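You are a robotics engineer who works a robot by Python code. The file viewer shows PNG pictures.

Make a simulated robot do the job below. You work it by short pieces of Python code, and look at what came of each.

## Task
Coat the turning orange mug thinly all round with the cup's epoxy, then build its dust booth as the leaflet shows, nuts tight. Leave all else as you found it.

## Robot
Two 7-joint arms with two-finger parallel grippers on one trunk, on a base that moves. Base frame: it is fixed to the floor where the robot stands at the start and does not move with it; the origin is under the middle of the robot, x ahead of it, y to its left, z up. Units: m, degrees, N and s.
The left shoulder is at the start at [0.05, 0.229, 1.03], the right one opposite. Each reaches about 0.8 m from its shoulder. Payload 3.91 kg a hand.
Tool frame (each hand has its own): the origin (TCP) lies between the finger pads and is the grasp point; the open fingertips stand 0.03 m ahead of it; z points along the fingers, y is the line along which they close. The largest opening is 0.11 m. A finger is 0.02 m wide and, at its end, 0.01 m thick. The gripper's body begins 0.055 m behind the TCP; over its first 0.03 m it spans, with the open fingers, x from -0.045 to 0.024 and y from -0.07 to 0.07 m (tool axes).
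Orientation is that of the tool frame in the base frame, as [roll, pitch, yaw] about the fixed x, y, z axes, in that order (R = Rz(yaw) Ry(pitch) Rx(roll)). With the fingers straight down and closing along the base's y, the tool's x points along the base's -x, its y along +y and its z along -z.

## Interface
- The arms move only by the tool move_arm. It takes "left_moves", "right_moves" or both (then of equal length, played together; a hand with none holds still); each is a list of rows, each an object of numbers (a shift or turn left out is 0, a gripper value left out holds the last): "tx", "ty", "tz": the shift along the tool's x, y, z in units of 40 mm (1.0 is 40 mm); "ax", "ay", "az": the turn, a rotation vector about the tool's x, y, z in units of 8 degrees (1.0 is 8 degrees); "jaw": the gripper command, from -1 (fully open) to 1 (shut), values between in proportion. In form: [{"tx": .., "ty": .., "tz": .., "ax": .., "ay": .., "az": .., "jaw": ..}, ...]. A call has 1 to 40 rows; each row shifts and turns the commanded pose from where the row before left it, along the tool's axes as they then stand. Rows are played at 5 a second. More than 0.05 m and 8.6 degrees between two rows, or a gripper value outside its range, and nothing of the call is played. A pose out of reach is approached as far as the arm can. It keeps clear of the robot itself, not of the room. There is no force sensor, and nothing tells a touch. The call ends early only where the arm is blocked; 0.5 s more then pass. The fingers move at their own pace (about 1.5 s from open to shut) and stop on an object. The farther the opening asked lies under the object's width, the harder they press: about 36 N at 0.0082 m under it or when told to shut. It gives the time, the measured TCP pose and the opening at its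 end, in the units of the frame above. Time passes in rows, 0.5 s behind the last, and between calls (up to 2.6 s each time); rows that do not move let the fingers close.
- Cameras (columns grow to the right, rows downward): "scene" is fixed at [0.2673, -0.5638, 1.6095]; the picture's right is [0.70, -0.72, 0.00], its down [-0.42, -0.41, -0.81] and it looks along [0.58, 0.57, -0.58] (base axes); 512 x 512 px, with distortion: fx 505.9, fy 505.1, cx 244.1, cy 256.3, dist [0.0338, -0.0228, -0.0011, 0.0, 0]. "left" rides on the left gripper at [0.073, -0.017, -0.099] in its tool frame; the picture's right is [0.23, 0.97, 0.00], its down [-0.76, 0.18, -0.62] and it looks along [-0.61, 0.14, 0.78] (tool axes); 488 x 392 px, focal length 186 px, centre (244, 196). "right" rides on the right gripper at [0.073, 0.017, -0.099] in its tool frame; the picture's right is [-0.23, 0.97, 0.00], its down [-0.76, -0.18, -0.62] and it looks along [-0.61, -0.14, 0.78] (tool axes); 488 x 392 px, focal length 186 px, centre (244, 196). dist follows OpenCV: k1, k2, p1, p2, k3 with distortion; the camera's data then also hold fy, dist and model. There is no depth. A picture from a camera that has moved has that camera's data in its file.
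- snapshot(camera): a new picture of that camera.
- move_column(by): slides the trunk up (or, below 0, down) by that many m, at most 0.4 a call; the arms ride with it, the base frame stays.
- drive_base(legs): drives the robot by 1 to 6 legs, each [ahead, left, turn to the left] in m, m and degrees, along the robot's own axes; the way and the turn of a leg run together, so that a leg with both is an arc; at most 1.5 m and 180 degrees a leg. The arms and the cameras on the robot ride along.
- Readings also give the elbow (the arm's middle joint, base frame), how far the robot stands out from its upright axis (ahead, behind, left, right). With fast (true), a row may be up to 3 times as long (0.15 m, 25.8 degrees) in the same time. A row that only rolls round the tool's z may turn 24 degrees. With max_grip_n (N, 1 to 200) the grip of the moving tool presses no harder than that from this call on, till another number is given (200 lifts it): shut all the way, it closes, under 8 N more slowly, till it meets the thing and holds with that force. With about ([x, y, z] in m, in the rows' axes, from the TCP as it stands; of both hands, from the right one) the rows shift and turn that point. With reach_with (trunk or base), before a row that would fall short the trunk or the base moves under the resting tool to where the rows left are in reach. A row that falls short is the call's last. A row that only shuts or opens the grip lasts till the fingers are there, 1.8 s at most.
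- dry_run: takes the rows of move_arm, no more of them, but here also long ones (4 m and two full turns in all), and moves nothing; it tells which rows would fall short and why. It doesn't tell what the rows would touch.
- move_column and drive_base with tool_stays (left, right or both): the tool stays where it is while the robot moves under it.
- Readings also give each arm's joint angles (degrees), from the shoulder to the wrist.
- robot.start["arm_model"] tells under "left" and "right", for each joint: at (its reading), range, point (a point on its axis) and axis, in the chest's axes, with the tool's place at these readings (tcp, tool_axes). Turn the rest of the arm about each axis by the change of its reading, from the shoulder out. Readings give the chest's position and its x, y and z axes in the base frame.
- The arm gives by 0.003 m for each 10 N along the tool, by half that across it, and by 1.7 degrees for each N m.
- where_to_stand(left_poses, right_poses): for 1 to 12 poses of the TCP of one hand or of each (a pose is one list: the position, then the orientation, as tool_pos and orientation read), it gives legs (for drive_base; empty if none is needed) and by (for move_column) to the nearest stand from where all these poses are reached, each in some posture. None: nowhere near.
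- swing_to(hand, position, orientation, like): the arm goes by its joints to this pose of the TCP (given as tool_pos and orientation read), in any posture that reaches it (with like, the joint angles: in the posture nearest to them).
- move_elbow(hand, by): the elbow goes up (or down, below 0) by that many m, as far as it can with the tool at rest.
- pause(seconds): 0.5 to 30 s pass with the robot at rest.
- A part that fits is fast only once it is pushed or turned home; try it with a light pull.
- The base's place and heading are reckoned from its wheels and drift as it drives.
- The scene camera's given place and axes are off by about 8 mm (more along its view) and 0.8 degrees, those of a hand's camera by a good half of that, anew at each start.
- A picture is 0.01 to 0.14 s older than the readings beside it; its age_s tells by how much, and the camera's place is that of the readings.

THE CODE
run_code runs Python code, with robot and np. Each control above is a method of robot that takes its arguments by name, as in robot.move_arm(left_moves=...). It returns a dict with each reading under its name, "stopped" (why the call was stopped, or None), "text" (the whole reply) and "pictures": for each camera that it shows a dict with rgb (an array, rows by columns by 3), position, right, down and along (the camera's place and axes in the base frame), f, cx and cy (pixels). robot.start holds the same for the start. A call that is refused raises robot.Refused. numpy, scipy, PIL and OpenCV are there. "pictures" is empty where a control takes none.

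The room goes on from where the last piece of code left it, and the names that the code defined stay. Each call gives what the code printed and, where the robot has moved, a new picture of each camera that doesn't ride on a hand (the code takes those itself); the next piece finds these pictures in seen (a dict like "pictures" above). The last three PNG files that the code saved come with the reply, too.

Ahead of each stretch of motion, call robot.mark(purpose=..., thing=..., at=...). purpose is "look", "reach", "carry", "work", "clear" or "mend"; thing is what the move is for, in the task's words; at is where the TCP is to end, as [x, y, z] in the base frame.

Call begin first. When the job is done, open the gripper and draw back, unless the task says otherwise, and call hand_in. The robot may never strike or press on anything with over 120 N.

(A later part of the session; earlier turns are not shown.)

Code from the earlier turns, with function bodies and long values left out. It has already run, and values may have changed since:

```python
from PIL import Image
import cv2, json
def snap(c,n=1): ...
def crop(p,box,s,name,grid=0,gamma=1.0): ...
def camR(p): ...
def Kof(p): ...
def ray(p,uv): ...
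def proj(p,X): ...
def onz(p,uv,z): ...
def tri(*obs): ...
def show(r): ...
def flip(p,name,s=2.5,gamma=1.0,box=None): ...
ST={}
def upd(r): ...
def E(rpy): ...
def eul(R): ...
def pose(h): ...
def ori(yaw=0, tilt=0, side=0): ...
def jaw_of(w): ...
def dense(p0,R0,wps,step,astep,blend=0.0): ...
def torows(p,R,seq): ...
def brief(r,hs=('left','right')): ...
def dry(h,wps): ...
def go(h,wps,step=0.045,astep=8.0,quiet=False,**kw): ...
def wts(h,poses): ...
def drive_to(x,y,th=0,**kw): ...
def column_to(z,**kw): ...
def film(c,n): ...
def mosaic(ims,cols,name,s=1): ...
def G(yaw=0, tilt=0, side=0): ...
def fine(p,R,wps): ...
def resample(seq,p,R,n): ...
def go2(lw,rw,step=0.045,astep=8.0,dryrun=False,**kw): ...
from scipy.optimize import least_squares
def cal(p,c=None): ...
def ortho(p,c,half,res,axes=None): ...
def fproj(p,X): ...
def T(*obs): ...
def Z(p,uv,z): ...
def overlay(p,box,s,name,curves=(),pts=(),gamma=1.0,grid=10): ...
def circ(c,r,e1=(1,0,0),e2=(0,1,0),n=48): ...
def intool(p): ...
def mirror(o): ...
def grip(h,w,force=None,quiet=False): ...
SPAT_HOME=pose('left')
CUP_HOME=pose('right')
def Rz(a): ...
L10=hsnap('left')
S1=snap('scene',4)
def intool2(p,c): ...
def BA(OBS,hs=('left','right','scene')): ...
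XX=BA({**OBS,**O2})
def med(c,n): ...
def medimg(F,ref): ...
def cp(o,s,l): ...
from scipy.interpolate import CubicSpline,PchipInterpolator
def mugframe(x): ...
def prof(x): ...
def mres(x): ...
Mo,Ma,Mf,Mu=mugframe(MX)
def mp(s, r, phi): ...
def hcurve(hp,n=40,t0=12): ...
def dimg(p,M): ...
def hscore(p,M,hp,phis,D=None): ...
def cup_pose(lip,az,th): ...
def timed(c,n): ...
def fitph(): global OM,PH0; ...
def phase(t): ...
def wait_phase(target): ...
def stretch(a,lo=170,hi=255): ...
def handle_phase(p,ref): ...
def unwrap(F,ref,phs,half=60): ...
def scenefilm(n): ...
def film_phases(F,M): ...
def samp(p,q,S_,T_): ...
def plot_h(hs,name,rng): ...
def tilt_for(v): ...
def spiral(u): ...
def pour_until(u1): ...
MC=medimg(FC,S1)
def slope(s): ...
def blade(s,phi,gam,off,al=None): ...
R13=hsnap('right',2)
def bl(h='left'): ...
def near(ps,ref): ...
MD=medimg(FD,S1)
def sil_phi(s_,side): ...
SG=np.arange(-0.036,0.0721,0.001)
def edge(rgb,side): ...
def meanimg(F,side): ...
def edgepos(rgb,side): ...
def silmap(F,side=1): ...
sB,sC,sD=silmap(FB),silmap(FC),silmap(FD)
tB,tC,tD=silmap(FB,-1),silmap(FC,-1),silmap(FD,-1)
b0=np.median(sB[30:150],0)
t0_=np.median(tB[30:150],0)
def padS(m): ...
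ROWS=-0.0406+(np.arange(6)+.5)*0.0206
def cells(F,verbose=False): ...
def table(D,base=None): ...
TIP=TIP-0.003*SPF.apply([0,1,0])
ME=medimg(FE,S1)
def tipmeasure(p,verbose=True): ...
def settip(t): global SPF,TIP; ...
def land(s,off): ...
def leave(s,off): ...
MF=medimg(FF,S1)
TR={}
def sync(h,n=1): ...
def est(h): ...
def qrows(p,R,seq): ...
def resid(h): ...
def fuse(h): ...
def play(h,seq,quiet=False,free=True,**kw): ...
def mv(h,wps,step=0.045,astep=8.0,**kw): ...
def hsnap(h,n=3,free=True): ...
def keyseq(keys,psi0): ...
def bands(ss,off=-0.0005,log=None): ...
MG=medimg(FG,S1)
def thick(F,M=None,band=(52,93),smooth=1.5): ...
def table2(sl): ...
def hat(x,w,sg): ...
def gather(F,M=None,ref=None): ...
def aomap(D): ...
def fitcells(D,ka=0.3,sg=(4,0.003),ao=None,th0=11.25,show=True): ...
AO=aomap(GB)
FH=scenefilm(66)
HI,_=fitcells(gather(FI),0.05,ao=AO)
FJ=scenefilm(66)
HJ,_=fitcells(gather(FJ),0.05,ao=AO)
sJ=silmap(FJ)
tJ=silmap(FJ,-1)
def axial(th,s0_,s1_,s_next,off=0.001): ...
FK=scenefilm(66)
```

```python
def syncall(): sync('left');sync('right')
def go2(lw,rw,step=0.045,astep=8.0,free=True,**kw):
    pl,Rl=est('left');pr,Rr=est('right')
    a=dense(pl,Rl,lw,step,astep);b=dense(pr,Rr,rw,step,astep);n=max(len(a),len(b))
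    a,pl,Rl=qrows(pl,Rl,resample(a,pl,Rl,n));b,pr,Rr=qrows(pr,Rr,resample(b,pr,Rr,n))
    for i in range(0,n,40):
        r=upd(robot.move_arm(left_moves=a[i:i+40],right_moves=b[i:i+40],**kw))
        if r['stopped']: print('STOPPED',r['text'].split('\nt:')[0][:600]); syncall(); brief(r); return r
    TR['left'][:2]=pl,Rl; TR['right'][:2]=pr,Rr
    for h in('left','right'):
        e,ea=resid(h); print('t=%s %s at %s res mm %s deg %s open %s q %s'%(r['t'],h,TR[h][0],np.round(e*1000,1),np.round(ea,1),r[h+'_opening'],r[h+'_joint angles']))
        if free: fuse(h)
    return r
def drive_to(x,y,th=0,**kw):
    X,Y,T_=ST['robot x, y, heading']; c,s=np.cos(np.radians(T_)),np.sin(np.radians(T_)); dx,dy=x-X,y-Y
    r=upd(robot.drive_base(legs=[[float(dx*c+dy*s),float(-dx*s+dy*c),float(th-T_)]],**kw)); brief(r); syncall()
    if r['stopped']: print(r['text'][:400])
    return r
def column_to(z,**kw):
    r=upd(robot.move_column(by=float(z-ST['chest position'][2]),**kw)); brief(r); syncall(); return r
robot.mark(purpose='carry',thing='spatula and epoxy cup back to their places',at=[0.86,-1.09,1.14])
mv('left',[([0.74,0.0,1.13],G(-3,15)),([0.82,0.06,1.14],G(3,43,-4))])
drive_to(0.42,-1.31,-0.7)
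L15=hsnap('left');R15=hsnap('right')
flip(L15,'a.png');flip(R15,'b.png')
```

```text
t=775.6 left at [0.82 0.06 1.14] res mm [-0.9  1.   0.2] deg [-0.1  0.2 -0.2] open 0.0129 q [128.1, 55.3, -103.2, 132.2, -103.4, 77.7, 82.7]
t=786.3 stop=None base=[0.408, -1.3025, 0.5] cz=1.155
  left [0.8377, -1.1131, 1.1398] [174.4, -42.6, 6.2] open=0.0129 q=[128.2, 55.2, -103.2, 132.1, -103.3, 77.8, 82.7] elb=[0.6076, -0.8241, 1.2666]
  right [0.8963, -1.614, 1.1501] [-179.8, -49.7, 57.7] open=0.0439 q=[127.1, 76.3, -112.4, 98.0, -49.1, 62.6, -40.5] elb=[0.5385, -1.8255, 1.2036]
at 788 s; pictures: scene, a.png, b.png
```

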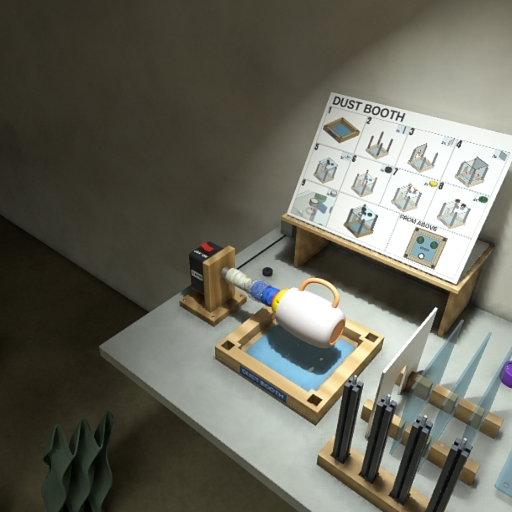

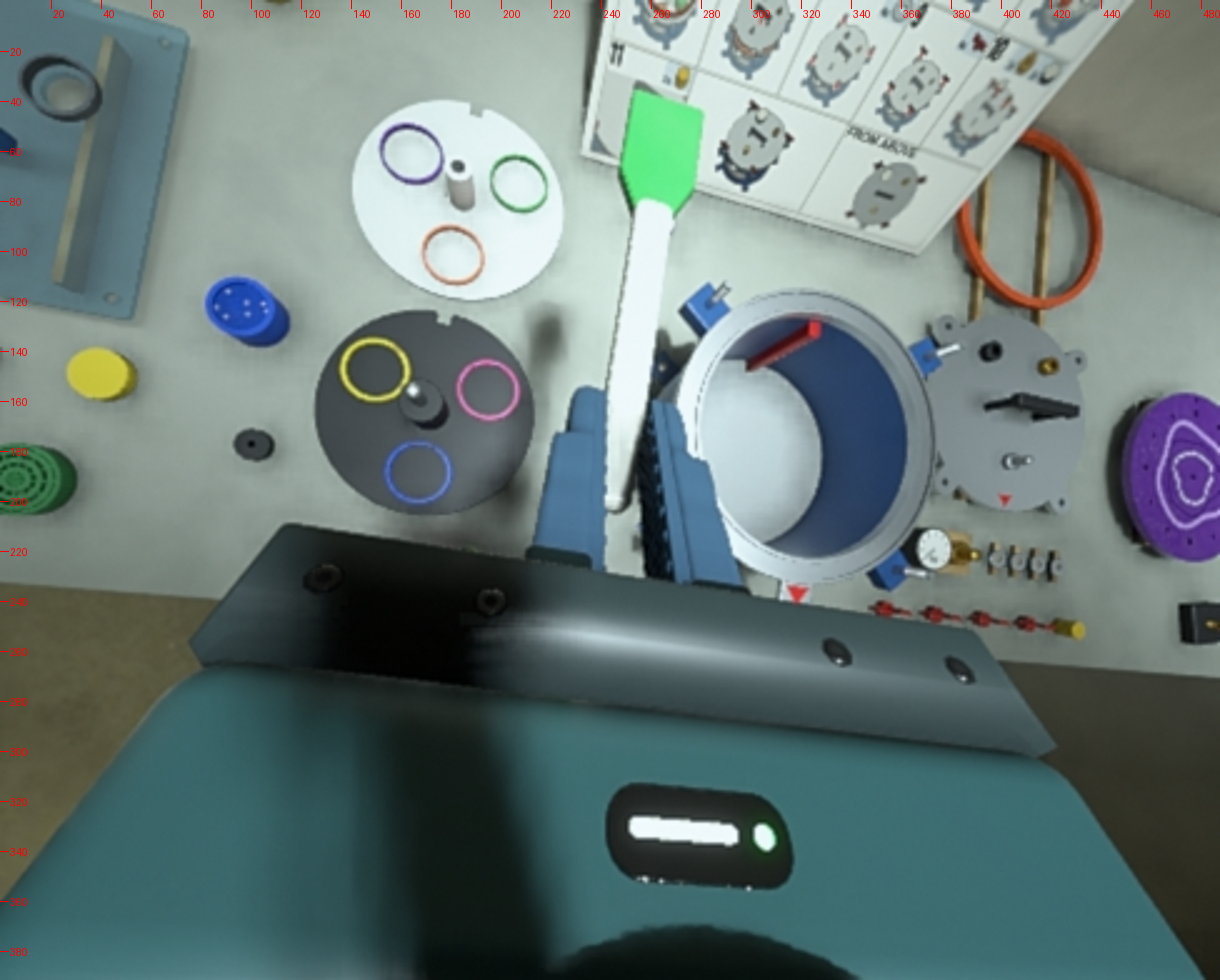

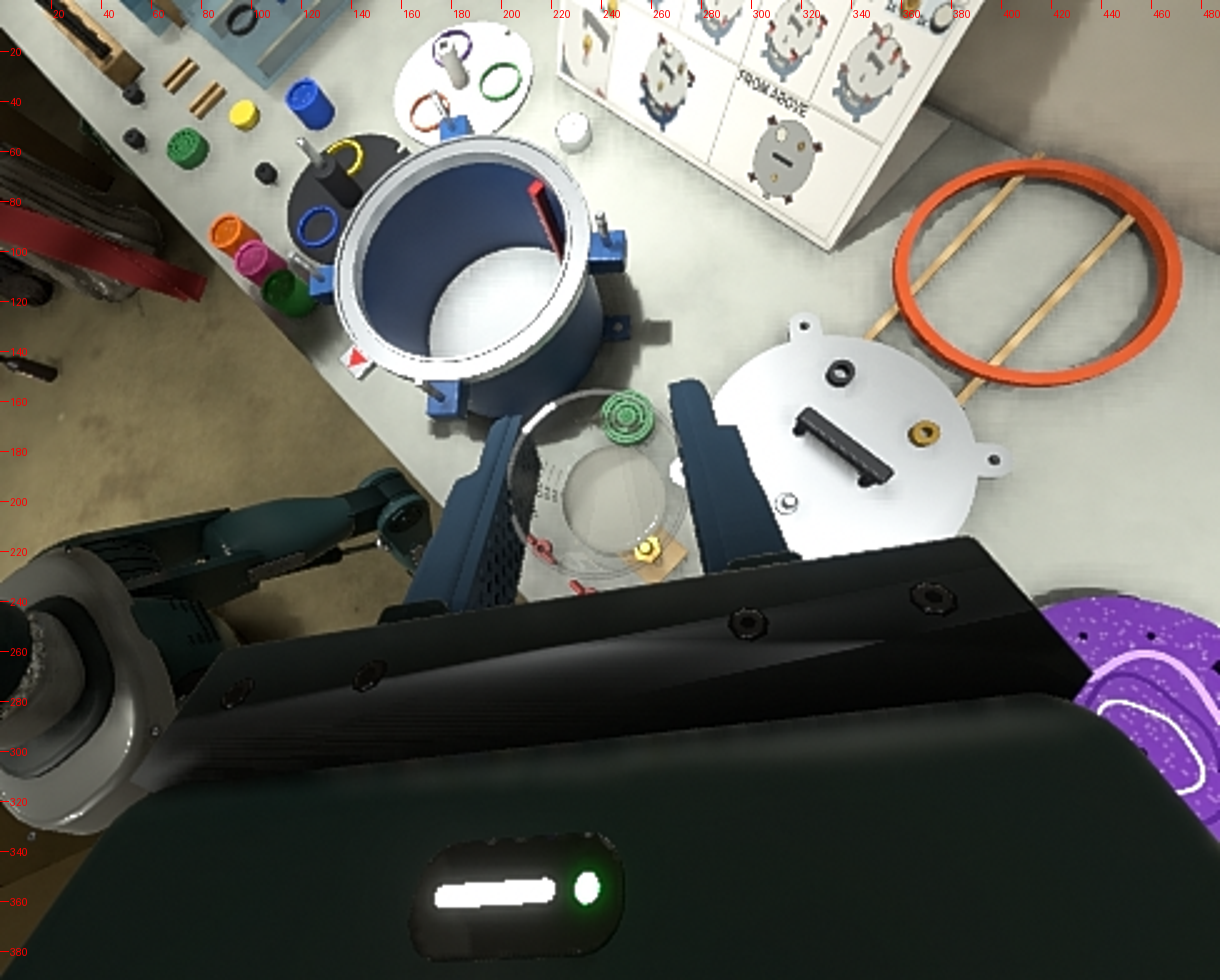

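```python
def localize(obs,MAP):
    def f(x):
        R=Rz(x[2]); return np.concatenate([fproj(cal(p),R.apply(MAP[k]-c0)+c0+[x[0],x[1],x[3]])[0]-uv for p,k,uv in obs]+[[x[3]/0.001]])
    c0=np.mean([MAP[k] for _,k,_ in obs],0); s=least_squares(f,[0,0,0,0],x_scale=[.001,.001,.1,.001],loss='soft_l1'); x=s.x
    print('shift',np.round(x[[0,1,3]]*1000,1),'turn',round(x[2],2),'rms px',np.sqrt(np.mean(s.fun**2)).round(2))
    return (lambda X:Rz(x[2]).apply(np.array(X,float)-c0)+c0+[x[0],x[1],0]),x[2]
WA,thA=localize([(L15,'orange',(181,101.3)),(L15,'greenr',(207,72.5)),(L15,'purple',(164,60.5)),(L15,'pink',(195,155)),(L15,'yellowr',(150,147)),(L15,'nutC',(100.5,177)),(L15,'leafL',(232.5,61.5)),(L15,'leafR',(366,101)),(L15,'tri',(318.5,236.5)),(R15,'lug2',(321,130)),(R15,'lug3',(397,183.5)),(R15,'lidport',(335.7,148.5)),(R15,'leafR',(332,99.5)),(R15,'cap2',(250.5,166.5)),(R15,'tri',(142.5,143))],XX)
print(SPAT_HOME[0],WA(SPAT_HOME[0]),CUP_HOME[0],WA(CUP_HOME[0]))
robot.mark(purpose='carry',thing='spatula and epoxy cup back to their places',at=[float(v) for v in WA([0.998,-1.118,0.88])])
go2([(WA([0.97,-1.10,1.03]),G(5+thA,45,-6)),(WA([0.998,-1.118,0.975]),G(5+thA,45,-6))],[(WA([1.03,-1.55,1.06]),G(42+thA,49.7)),(WA([1.115,-1.475,0.985]),G(33.3+thA,49.7))],step=0.035)
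column_to(1.055)
L16=hsnap('left');R16=hsnap('right')
flip(L16,'a.png');flip(R16,'b.png')
```

```text
shift [4.9 6.1 0.6] turn 0.37 rms px 0.49
[ 1.0028 -1.1252  0.8314] [ 1.0068 -1.1193  0.8314] [ 1.1593 -1.4399  0.8308] [ 1.1653 -1.433   0.8308]
t=790.2 left at [ 1.002  -1.1121  0.975 ] res mm [-0.4 -0.6  0.6] deg [ 0.  -0.   0.3] open 0.0129 q [100.5, 41.2, -112.6, 101.8, -132.0, 55.4, 87.5]
t=790.2 right at [ 1.1213 -1.4684  0.985 ] res mm [ 0.7  0.7 -1. ] deg [0.1 0.1 0.1] open 0.0439 q [99.5, 29.4, -120.3, 61.6, -56.9, 23.1, -16.0]
t=792.1 stop=None base=[0.408, -1.3025, 0.5] cz=1.055
  left [1.0023, -1.112, 0.8746] [171.6, -44.7, 11.6] open=0.0129 q=[101.7, 41.0, -113.8, 101.9, -131.5, 54.9, 87.9] elb=[0.6965, -0.8816, 1.0987]
  right [1.121, -1.4666, 0.8824] [-179.8, -49.7, 33.6] open=0.0439 q=[100.4, 29.2, -122.0, 62.0, -54.7, 22.4, -16.8] elb=[0.7375, -1.6637, 1.0964]
at 793 s; pictures: scene, a.png, b.png
```

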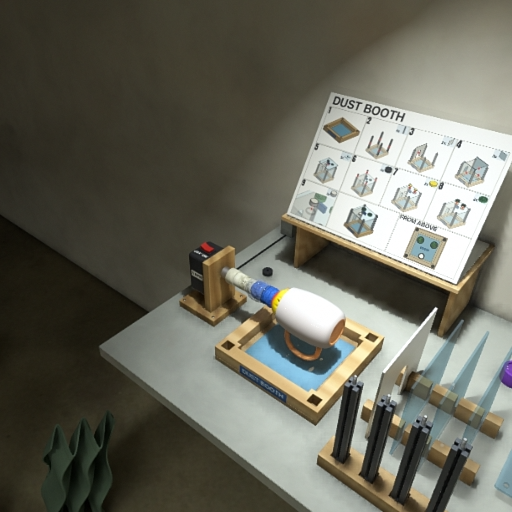

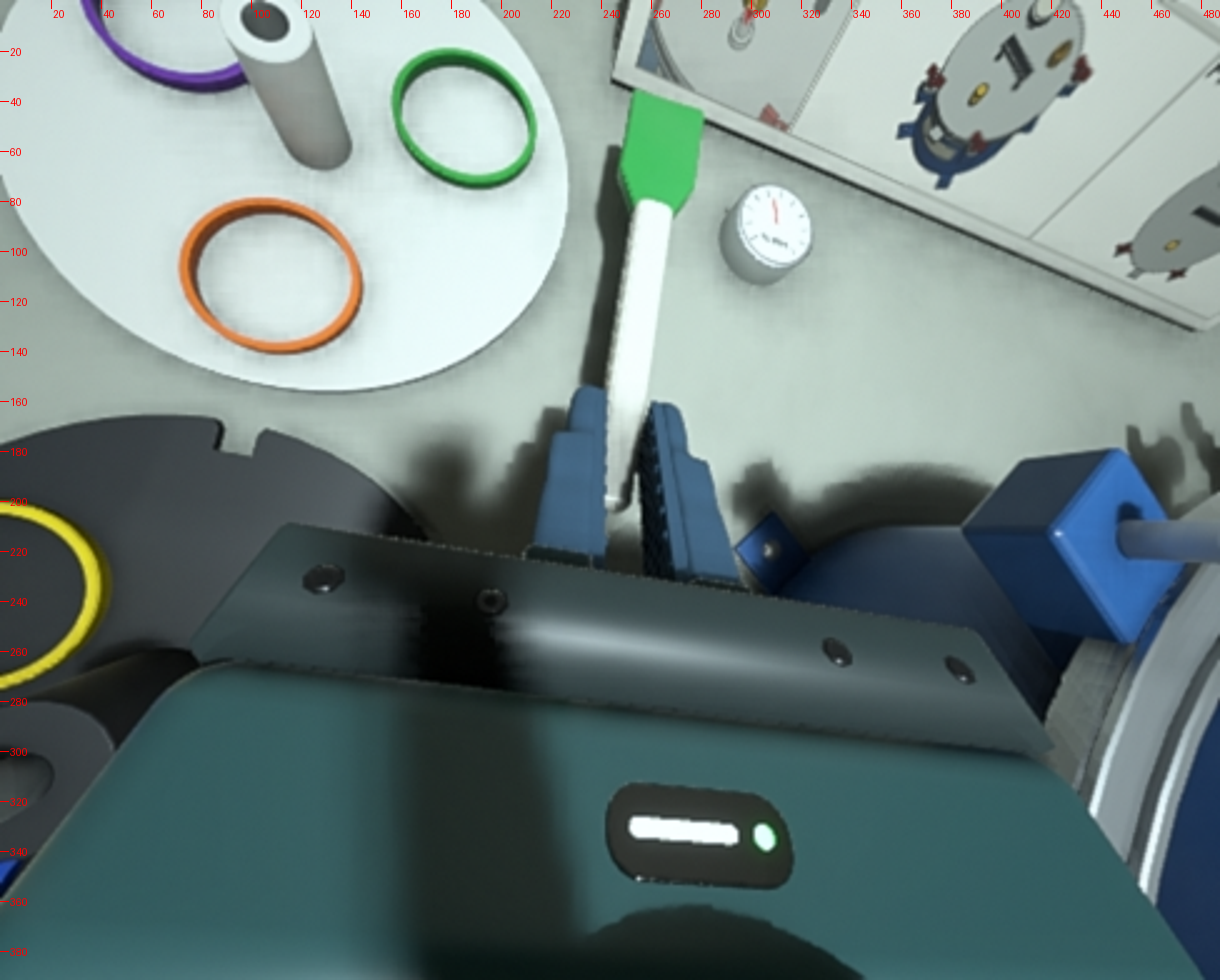

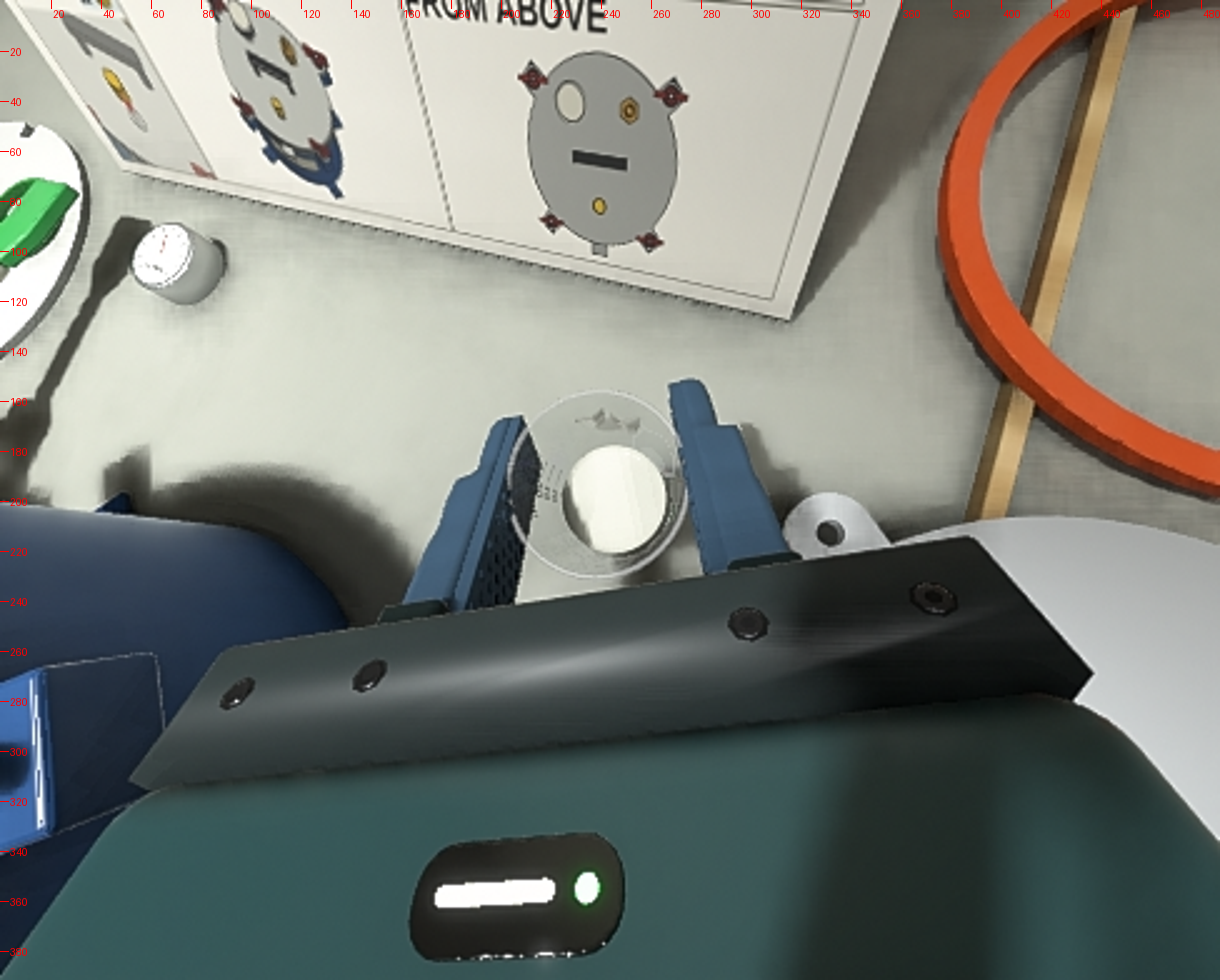

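```python
go2([([1.004,-1.114,0.852],None),([1.004,-1.115,0.832],None)],[(WA([1.156,-1.442,0.85]),None),(WA([1.1593,-1.4399,0.8303]),None)],step=0.012,free=False)
robot.mark(purpose='clear',thing='spatula and epoxy cup',at=[0.98,-1.10,0.96])
upd(robot.move_arm(left_moves=[{'jaw':jaw_of(0.028)}],right_moves=[{'jaw':jaw_of(0.068)}]))
L17=hsnap('left',1);R17=hsnap('right',1)
go2([([0.997,-1.11,0.88],None),([0.96,-1.10,0.97],None)],[(WA([1.135,-1.457,0.872]),None),(WA([1.06,-1.53,0.97]),None)],step=0.03)
L18=hsnap('left');R18=hsnap('right')
flip(L18,'a.png');flip(R18,'b.png')
```

```text
t=798.2 left at [ 1.004 -1.115  0.832] res mm [-1.4 -0.8  2.9] deg [ 0.3 -1.6  0.1] open 0.0129 q [95.6, 39.7, -113.9, 100.3, -140.3, 53.7, 93.1]
t=798.2 right at [ 1.1653 -1.433   0.8303] res mm [ 0.2 -1.8  0.3] deg [ 0.1 -0.1 -0. ] open 0.0443 q [85.9, 15.1, -109.9, 34.4, -49.6, 28.6, -32.3]
t=801.5 left at [ 0.96 -1.1   0.97] res mm [-0.1 -0.6  0.7] deg [ 0.  -0.2 -0.2] open 0.0277 q [112.9, 48.4, -108.9, 112.1, -119.7, 63.6, 80.8]
t=801.5 right at [ 1.0666 -1.5237  0.97  ] res mm [ 2.  -2.2 -0.5] deg [ 0.  -0.1  0. ] open 0.0683 q [115.8, 43.7, -125.1, 79.5, -59.7, 28.5, -11.2]
at 803 s; pictures: scene, a.png, b.png
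```

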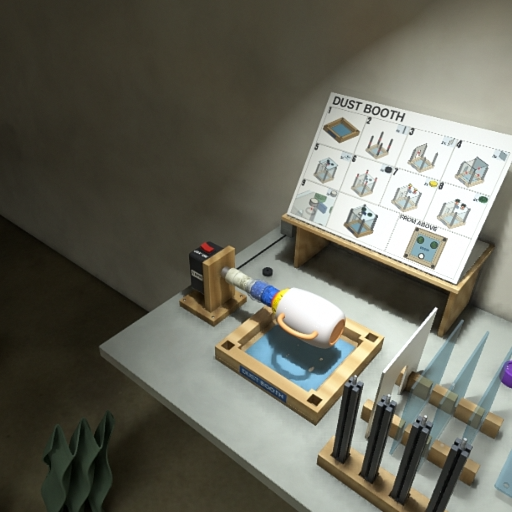

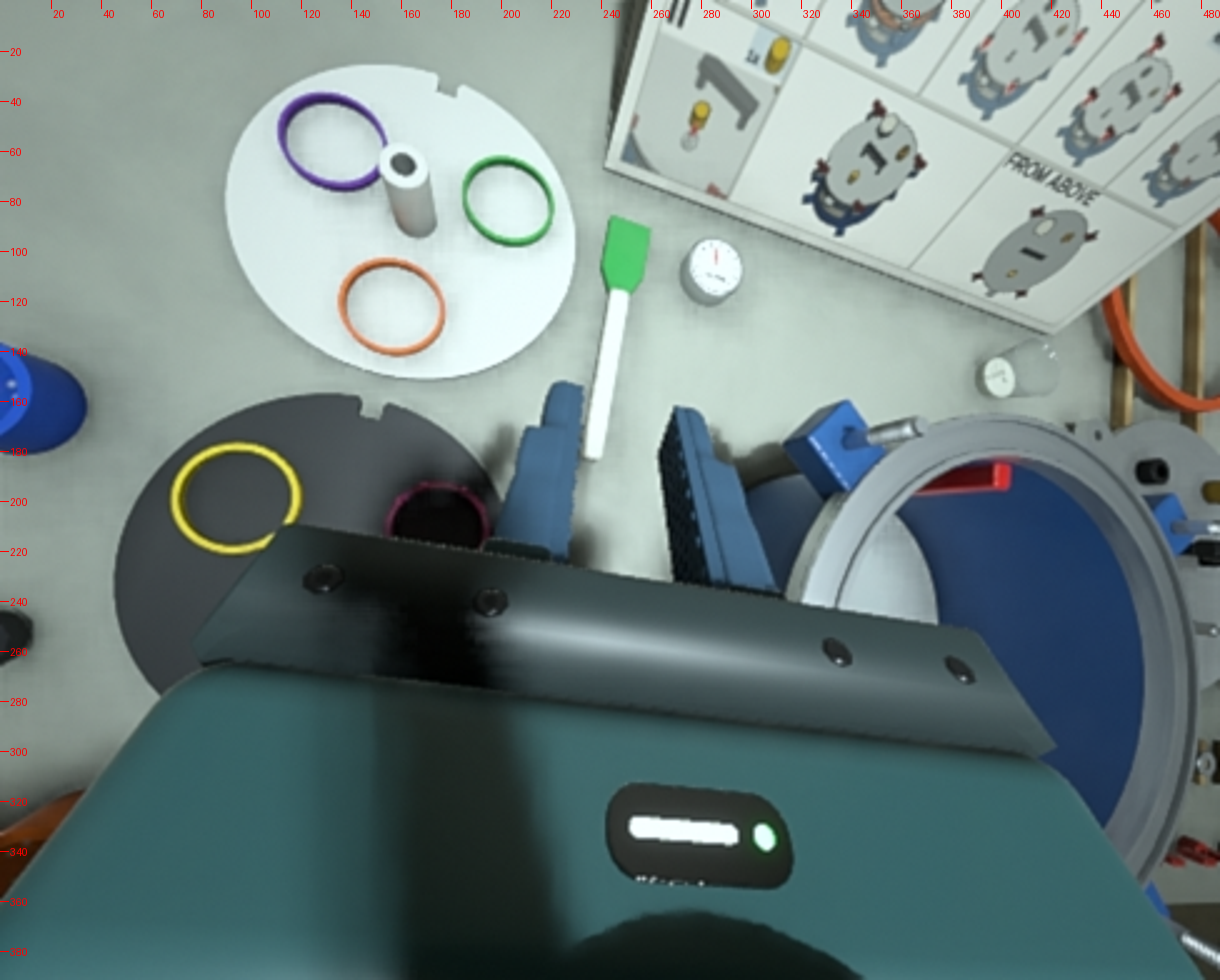

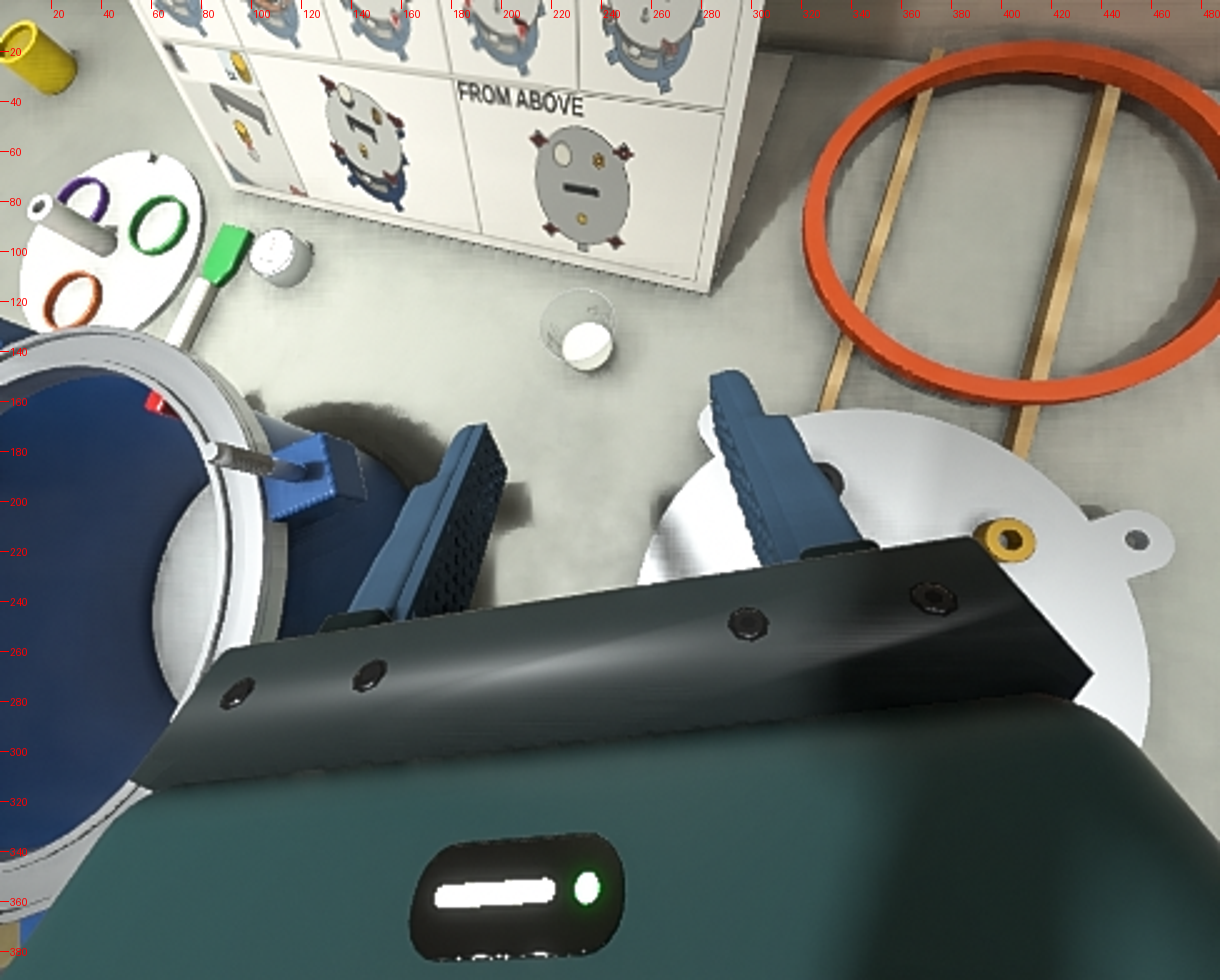

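```python
SA=snap('scene',12)
src=np.float32([[332,92.5],[523,137],[457,283.5],[287,214.5]]); dst=np.float32([[0,0],[1400,0],[1400,1000],[0,1000]])
a=SA['rgb'].astype(np.float32); a=a+0.9*(a-cv2.GaussianBlur(a,(0,0),0.9))
Wp=cv2.warpPerspective(a,cv2.getPerspectiveTransform(src,dst),(1400,1000),flags=cv2.INTER_LANCZOS4)
Image.fromarray((255*(Wp.clip(0,255)/255)**1.5).astype(np.uint8)).save('a.png')
```

```text
at 808 s; pictures: a.png
```

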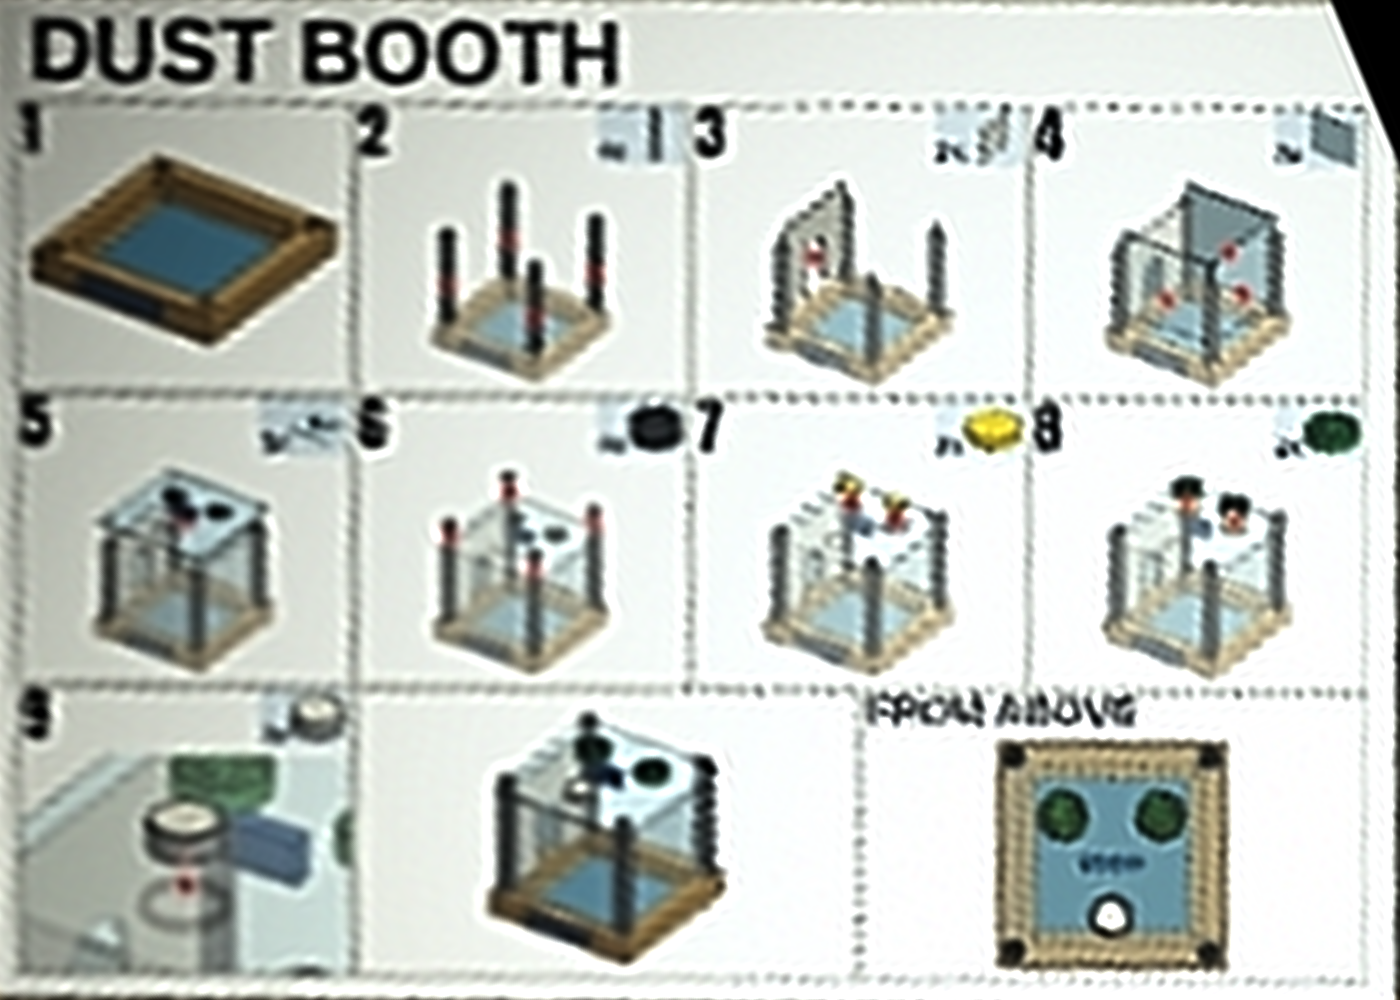

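```python
crop(SA,(300,360,500,512),6.5,'a.png',10,0.8); crop(L10,(340,100,488,300),6,'b.png',10)
for uv in [(354.3,375),(388,394.3),(424.5,415),(464.3,438)]: print([Z(SA,uv,z) for z in(1.02,1.04)])
print(T((SA,(354.3,375)),(R13,(139,208.5))))
```

```text
[array([ 0.7631, -0.3121,  1.02  ]), array([ 0.7469, -0.3203,  1.04  ])]
[array([ 0.7681, -0.3683,  1.02  ]), array([ 0.7518, -0.3747,  1.04  ])]
[array([ 0.7735, -0.4243,  1.02  ]), array([ 0.7569, -0.4288,  1.04  ])]
[array([ 0.7781, -0.4807,  1.02  ]), array([ 0.7614, -0.4833,  1.04  ])]
(array([ 0.7532, -0.3182,  1.0314]), [array([0.5, 0.8]), array([-0.6, -0.7])])
at 808 s; pictures: a.png, b.png
```

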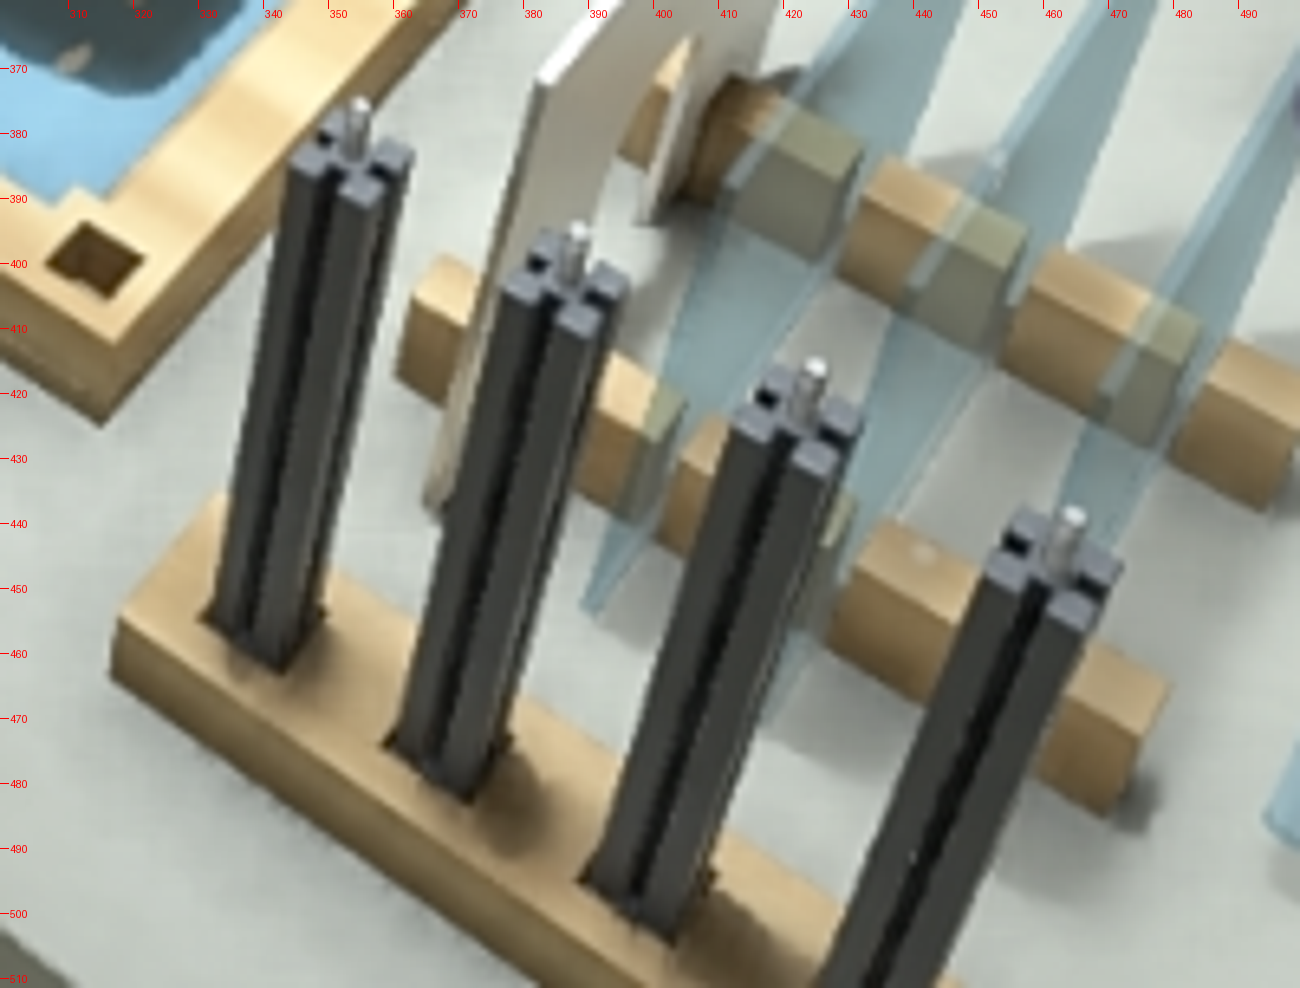

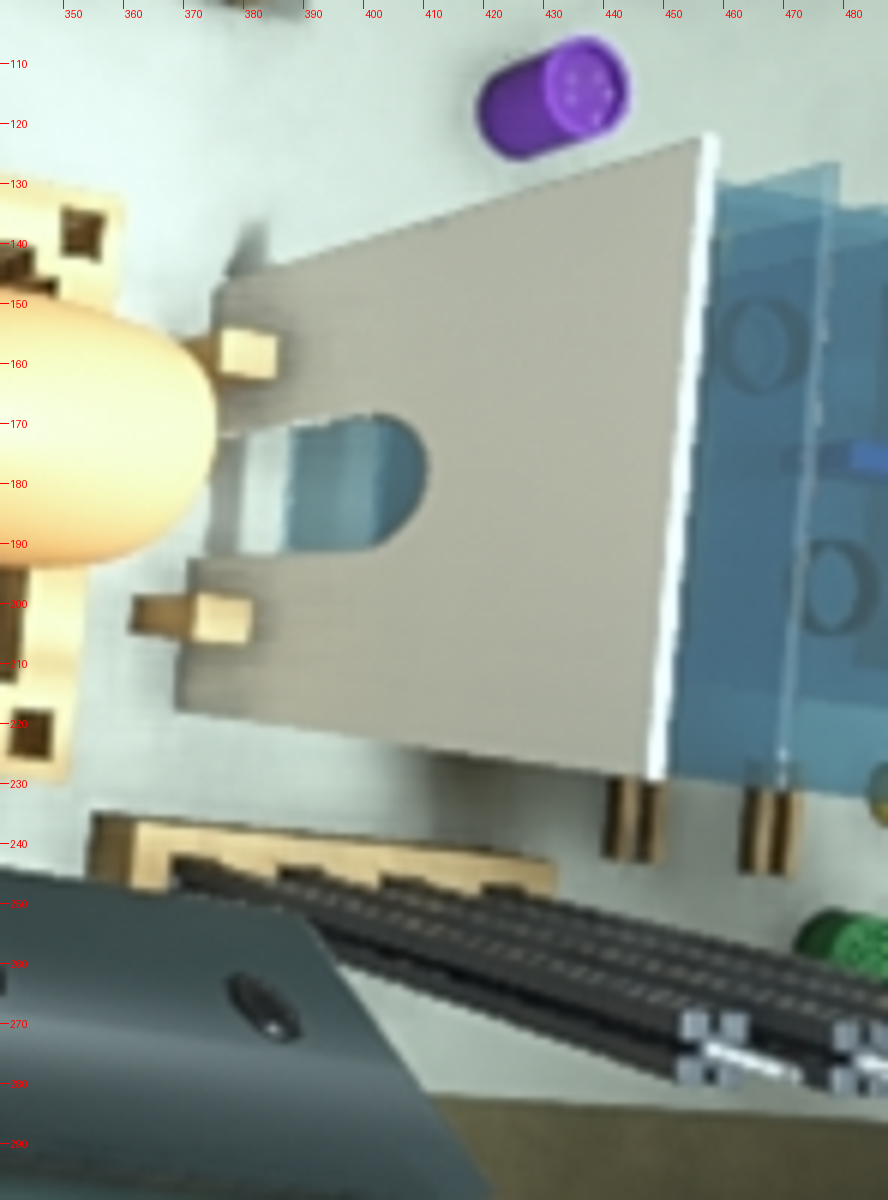

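```python
robot.mark(purpose='reach',thing='posts',at=[0.77,-0.27,1.15])
column_to(1.25)
go2([([0.73,-1.34,1.15],G(4.7,8),jaw_of(0.038))],[([0.74,-1.64,1.15],G(4.7,8),jaw_of(0.038))])
drive_to(0.465,-0.20,0)
L19=hsnap('left');R19=hsnap('right')
flip(L19,'a.png');flip(R19,'b.png')
```

```text
t=810.6 stop=None base=[0.4081, -1.3025, 0.5] cz=1.248
  left [0.9599, -1.101, 1.1635] [171.6, -44.9, 11.4] open=0.0277 q=[114.2, 48.1, -110.2, 112.1, -119.2, 63.0, 81.2] elb=[0.6589, -0.8521, 1.3283]
  right [1.0673, -1.526, 1.1629] [-179.8, -49.7, 33.6] open=0.0683 q=[116.7, 43.2, -126.5, 79.4, -57.8, 28.1, -12.2] elb=[0.6786, -1.7306, 1.3444]
t=812.9 left at [ 0.73 -1.34  1.15] res mm [-0.   1.   1.7] deg [0.1 0.5 0.2] open 0.0377 q [114.7, 7.9, -93.8, 110.6, -74.3, 83.5, 105.5]
t=812.9 right at [ 0.74 -1.64  1.15] res mm [0.8 3.6 0.6] deg [-0.2 -0.3 -0. ] open 0.0379 q [136.2, 85.7, -117.3, 130.5, -80.7, 96.0, 40.5]
t=826.5 stop=stopped in leg 1: the robot was blocked (the scanner: something stands in the base's way); the commanded pose is now the measured one base=[0.4644, -0.2602, 0.7] cz=1.249
  left [0.7876, -0.2973, 1.1504] [180.0, -7.6, 5.1] open=0.0377 q=[114.7, 8.0, -93.8, 110.7, -74.4, 83.5, 105.5] elb=[0.7944, -0.0011, 1.3747]
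  right [0.7997, -0.595, 1.1506] [179.9, -8.3, 5.0] open=0.038 q=[136.2, 85.6, -117.3, 130.5, -80.7, 95.9, 40.6] elb=[0.5569, -0.7947, 1.2714]
t: 826.5
left_tool_pos: [0.7876, -0.2973, 1.1504]
left_orientation: [180.0, -7.6, 5.1]
left_opening: 0.0377
left_joint angles: [114.7, 8.0, -93.8, 110.7, -74.4, 83.5, 105.5]
left_elbow: [0.7944, -0.0011, 1.3747]
right_tool_pos: [0.7997, -0.595, 1.1506]
right_orientation: [179.9, -8.3, 5.0]
right_opening: 0.038
right_joint angles: [136.2, 85.6, -117.3, 130.5, -80.7, 95.9, 40.6]
right_elbow: [0.5569
at 828 s; pictures: scene, a.png, b.png
```

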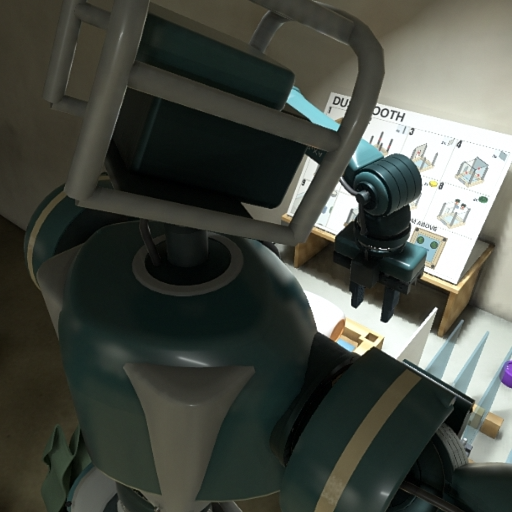

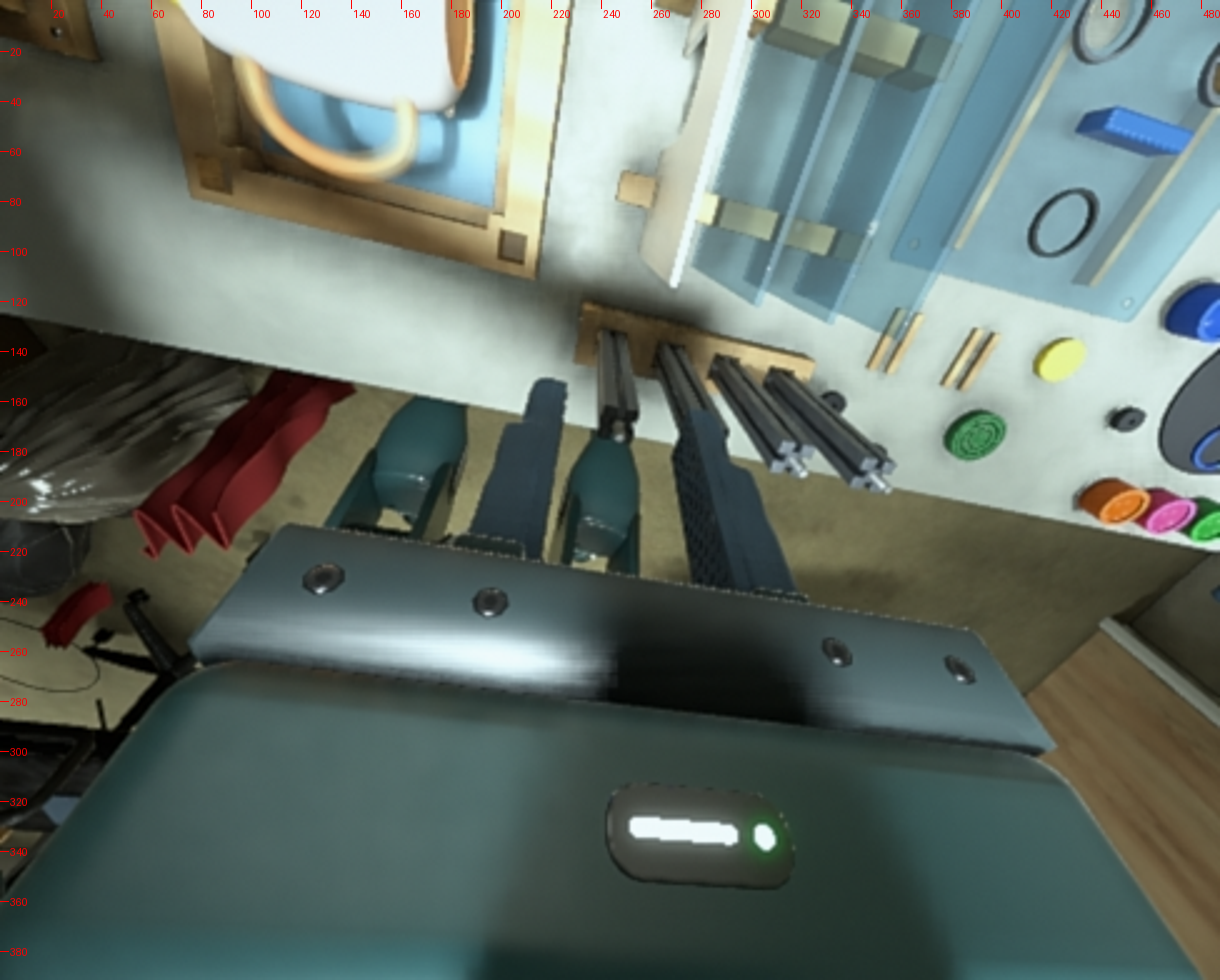

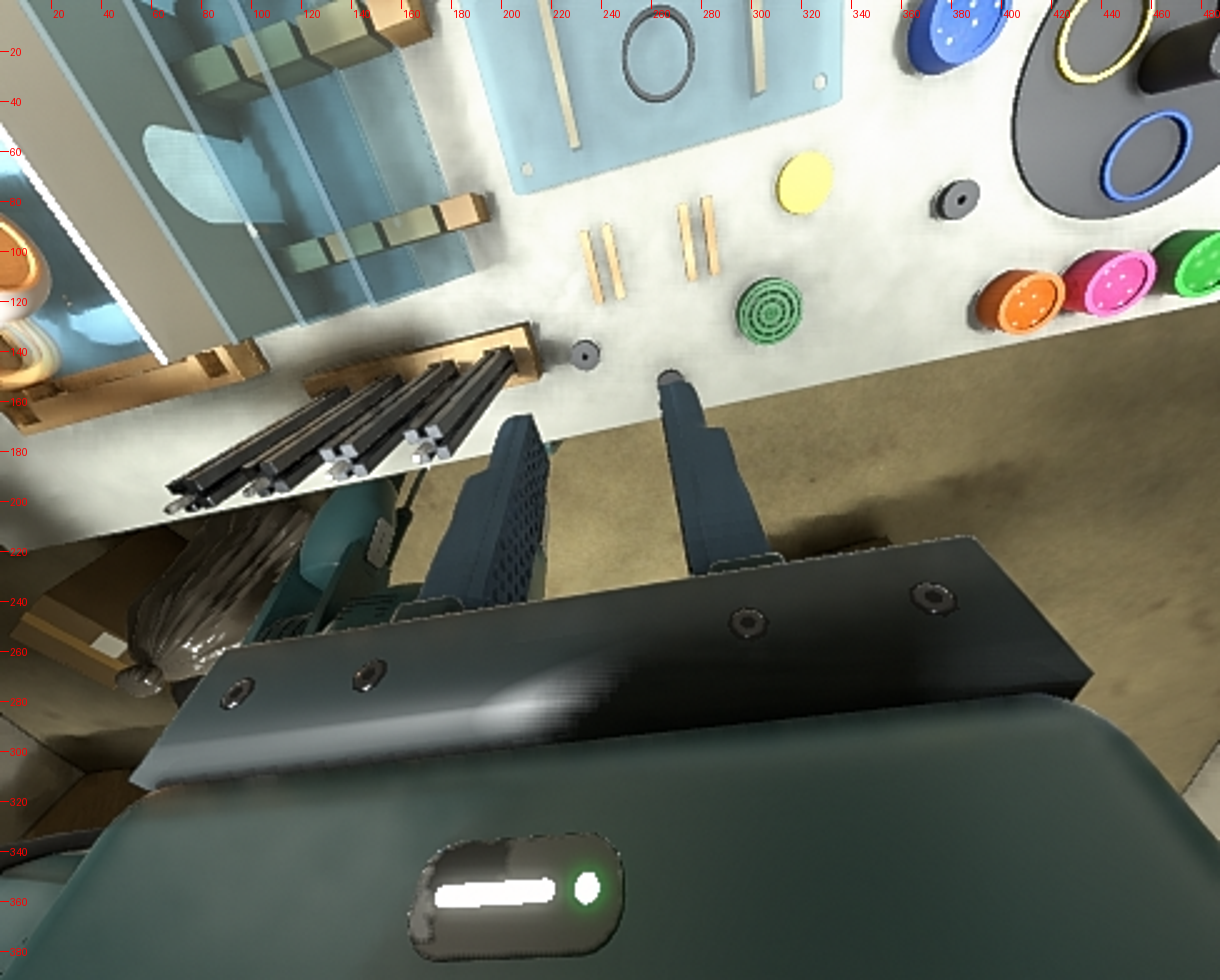

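```python
for uv in [(2,125),(160,158),(240,176),(480,214)]: print('edge',Z(L19,uv,0.80))
for uv in [(5,218),(230,175),(480,121)]: print('edge',Z(R19,uv,0.80))
print('red',Z(L19,(140,155),0.0),Z(L19,(90,218),0.5),T((L19,(90,218)),(L19,(90,218)))[1] if 0 else '')
print('knee',Z(L19,(168,205),0.55),Z(L19,(240,208),0.55))
crop(L19,(50,40,380,210),4,'a.png',10); crop(R19,(0,110,260,220),5,'b.png',10)
```

```text
edge [0.5987 0.2199 0.8   ]
edge [ 0.6257 -0.1292  0.8   ]
edge [ 0.6382 -0.3402  0.8   ]
edge [ 0.7398 -1.1196  0.8   ]
edge [0.6117 0.2122 0.8   ]
edge [ 0.6646 -0.5316  0.8   ]
edge [ 0.7207 -1.1137  0.8   ]
red [0.2249 0.2498 0.    ] [0.0548 0.2697 0.5   ] 
knee [ 0.2884 -0.106   0.55  ] [ 0.3686 -0.426   0.55  ]
at 828 s; pictures: a.png, b.png
```

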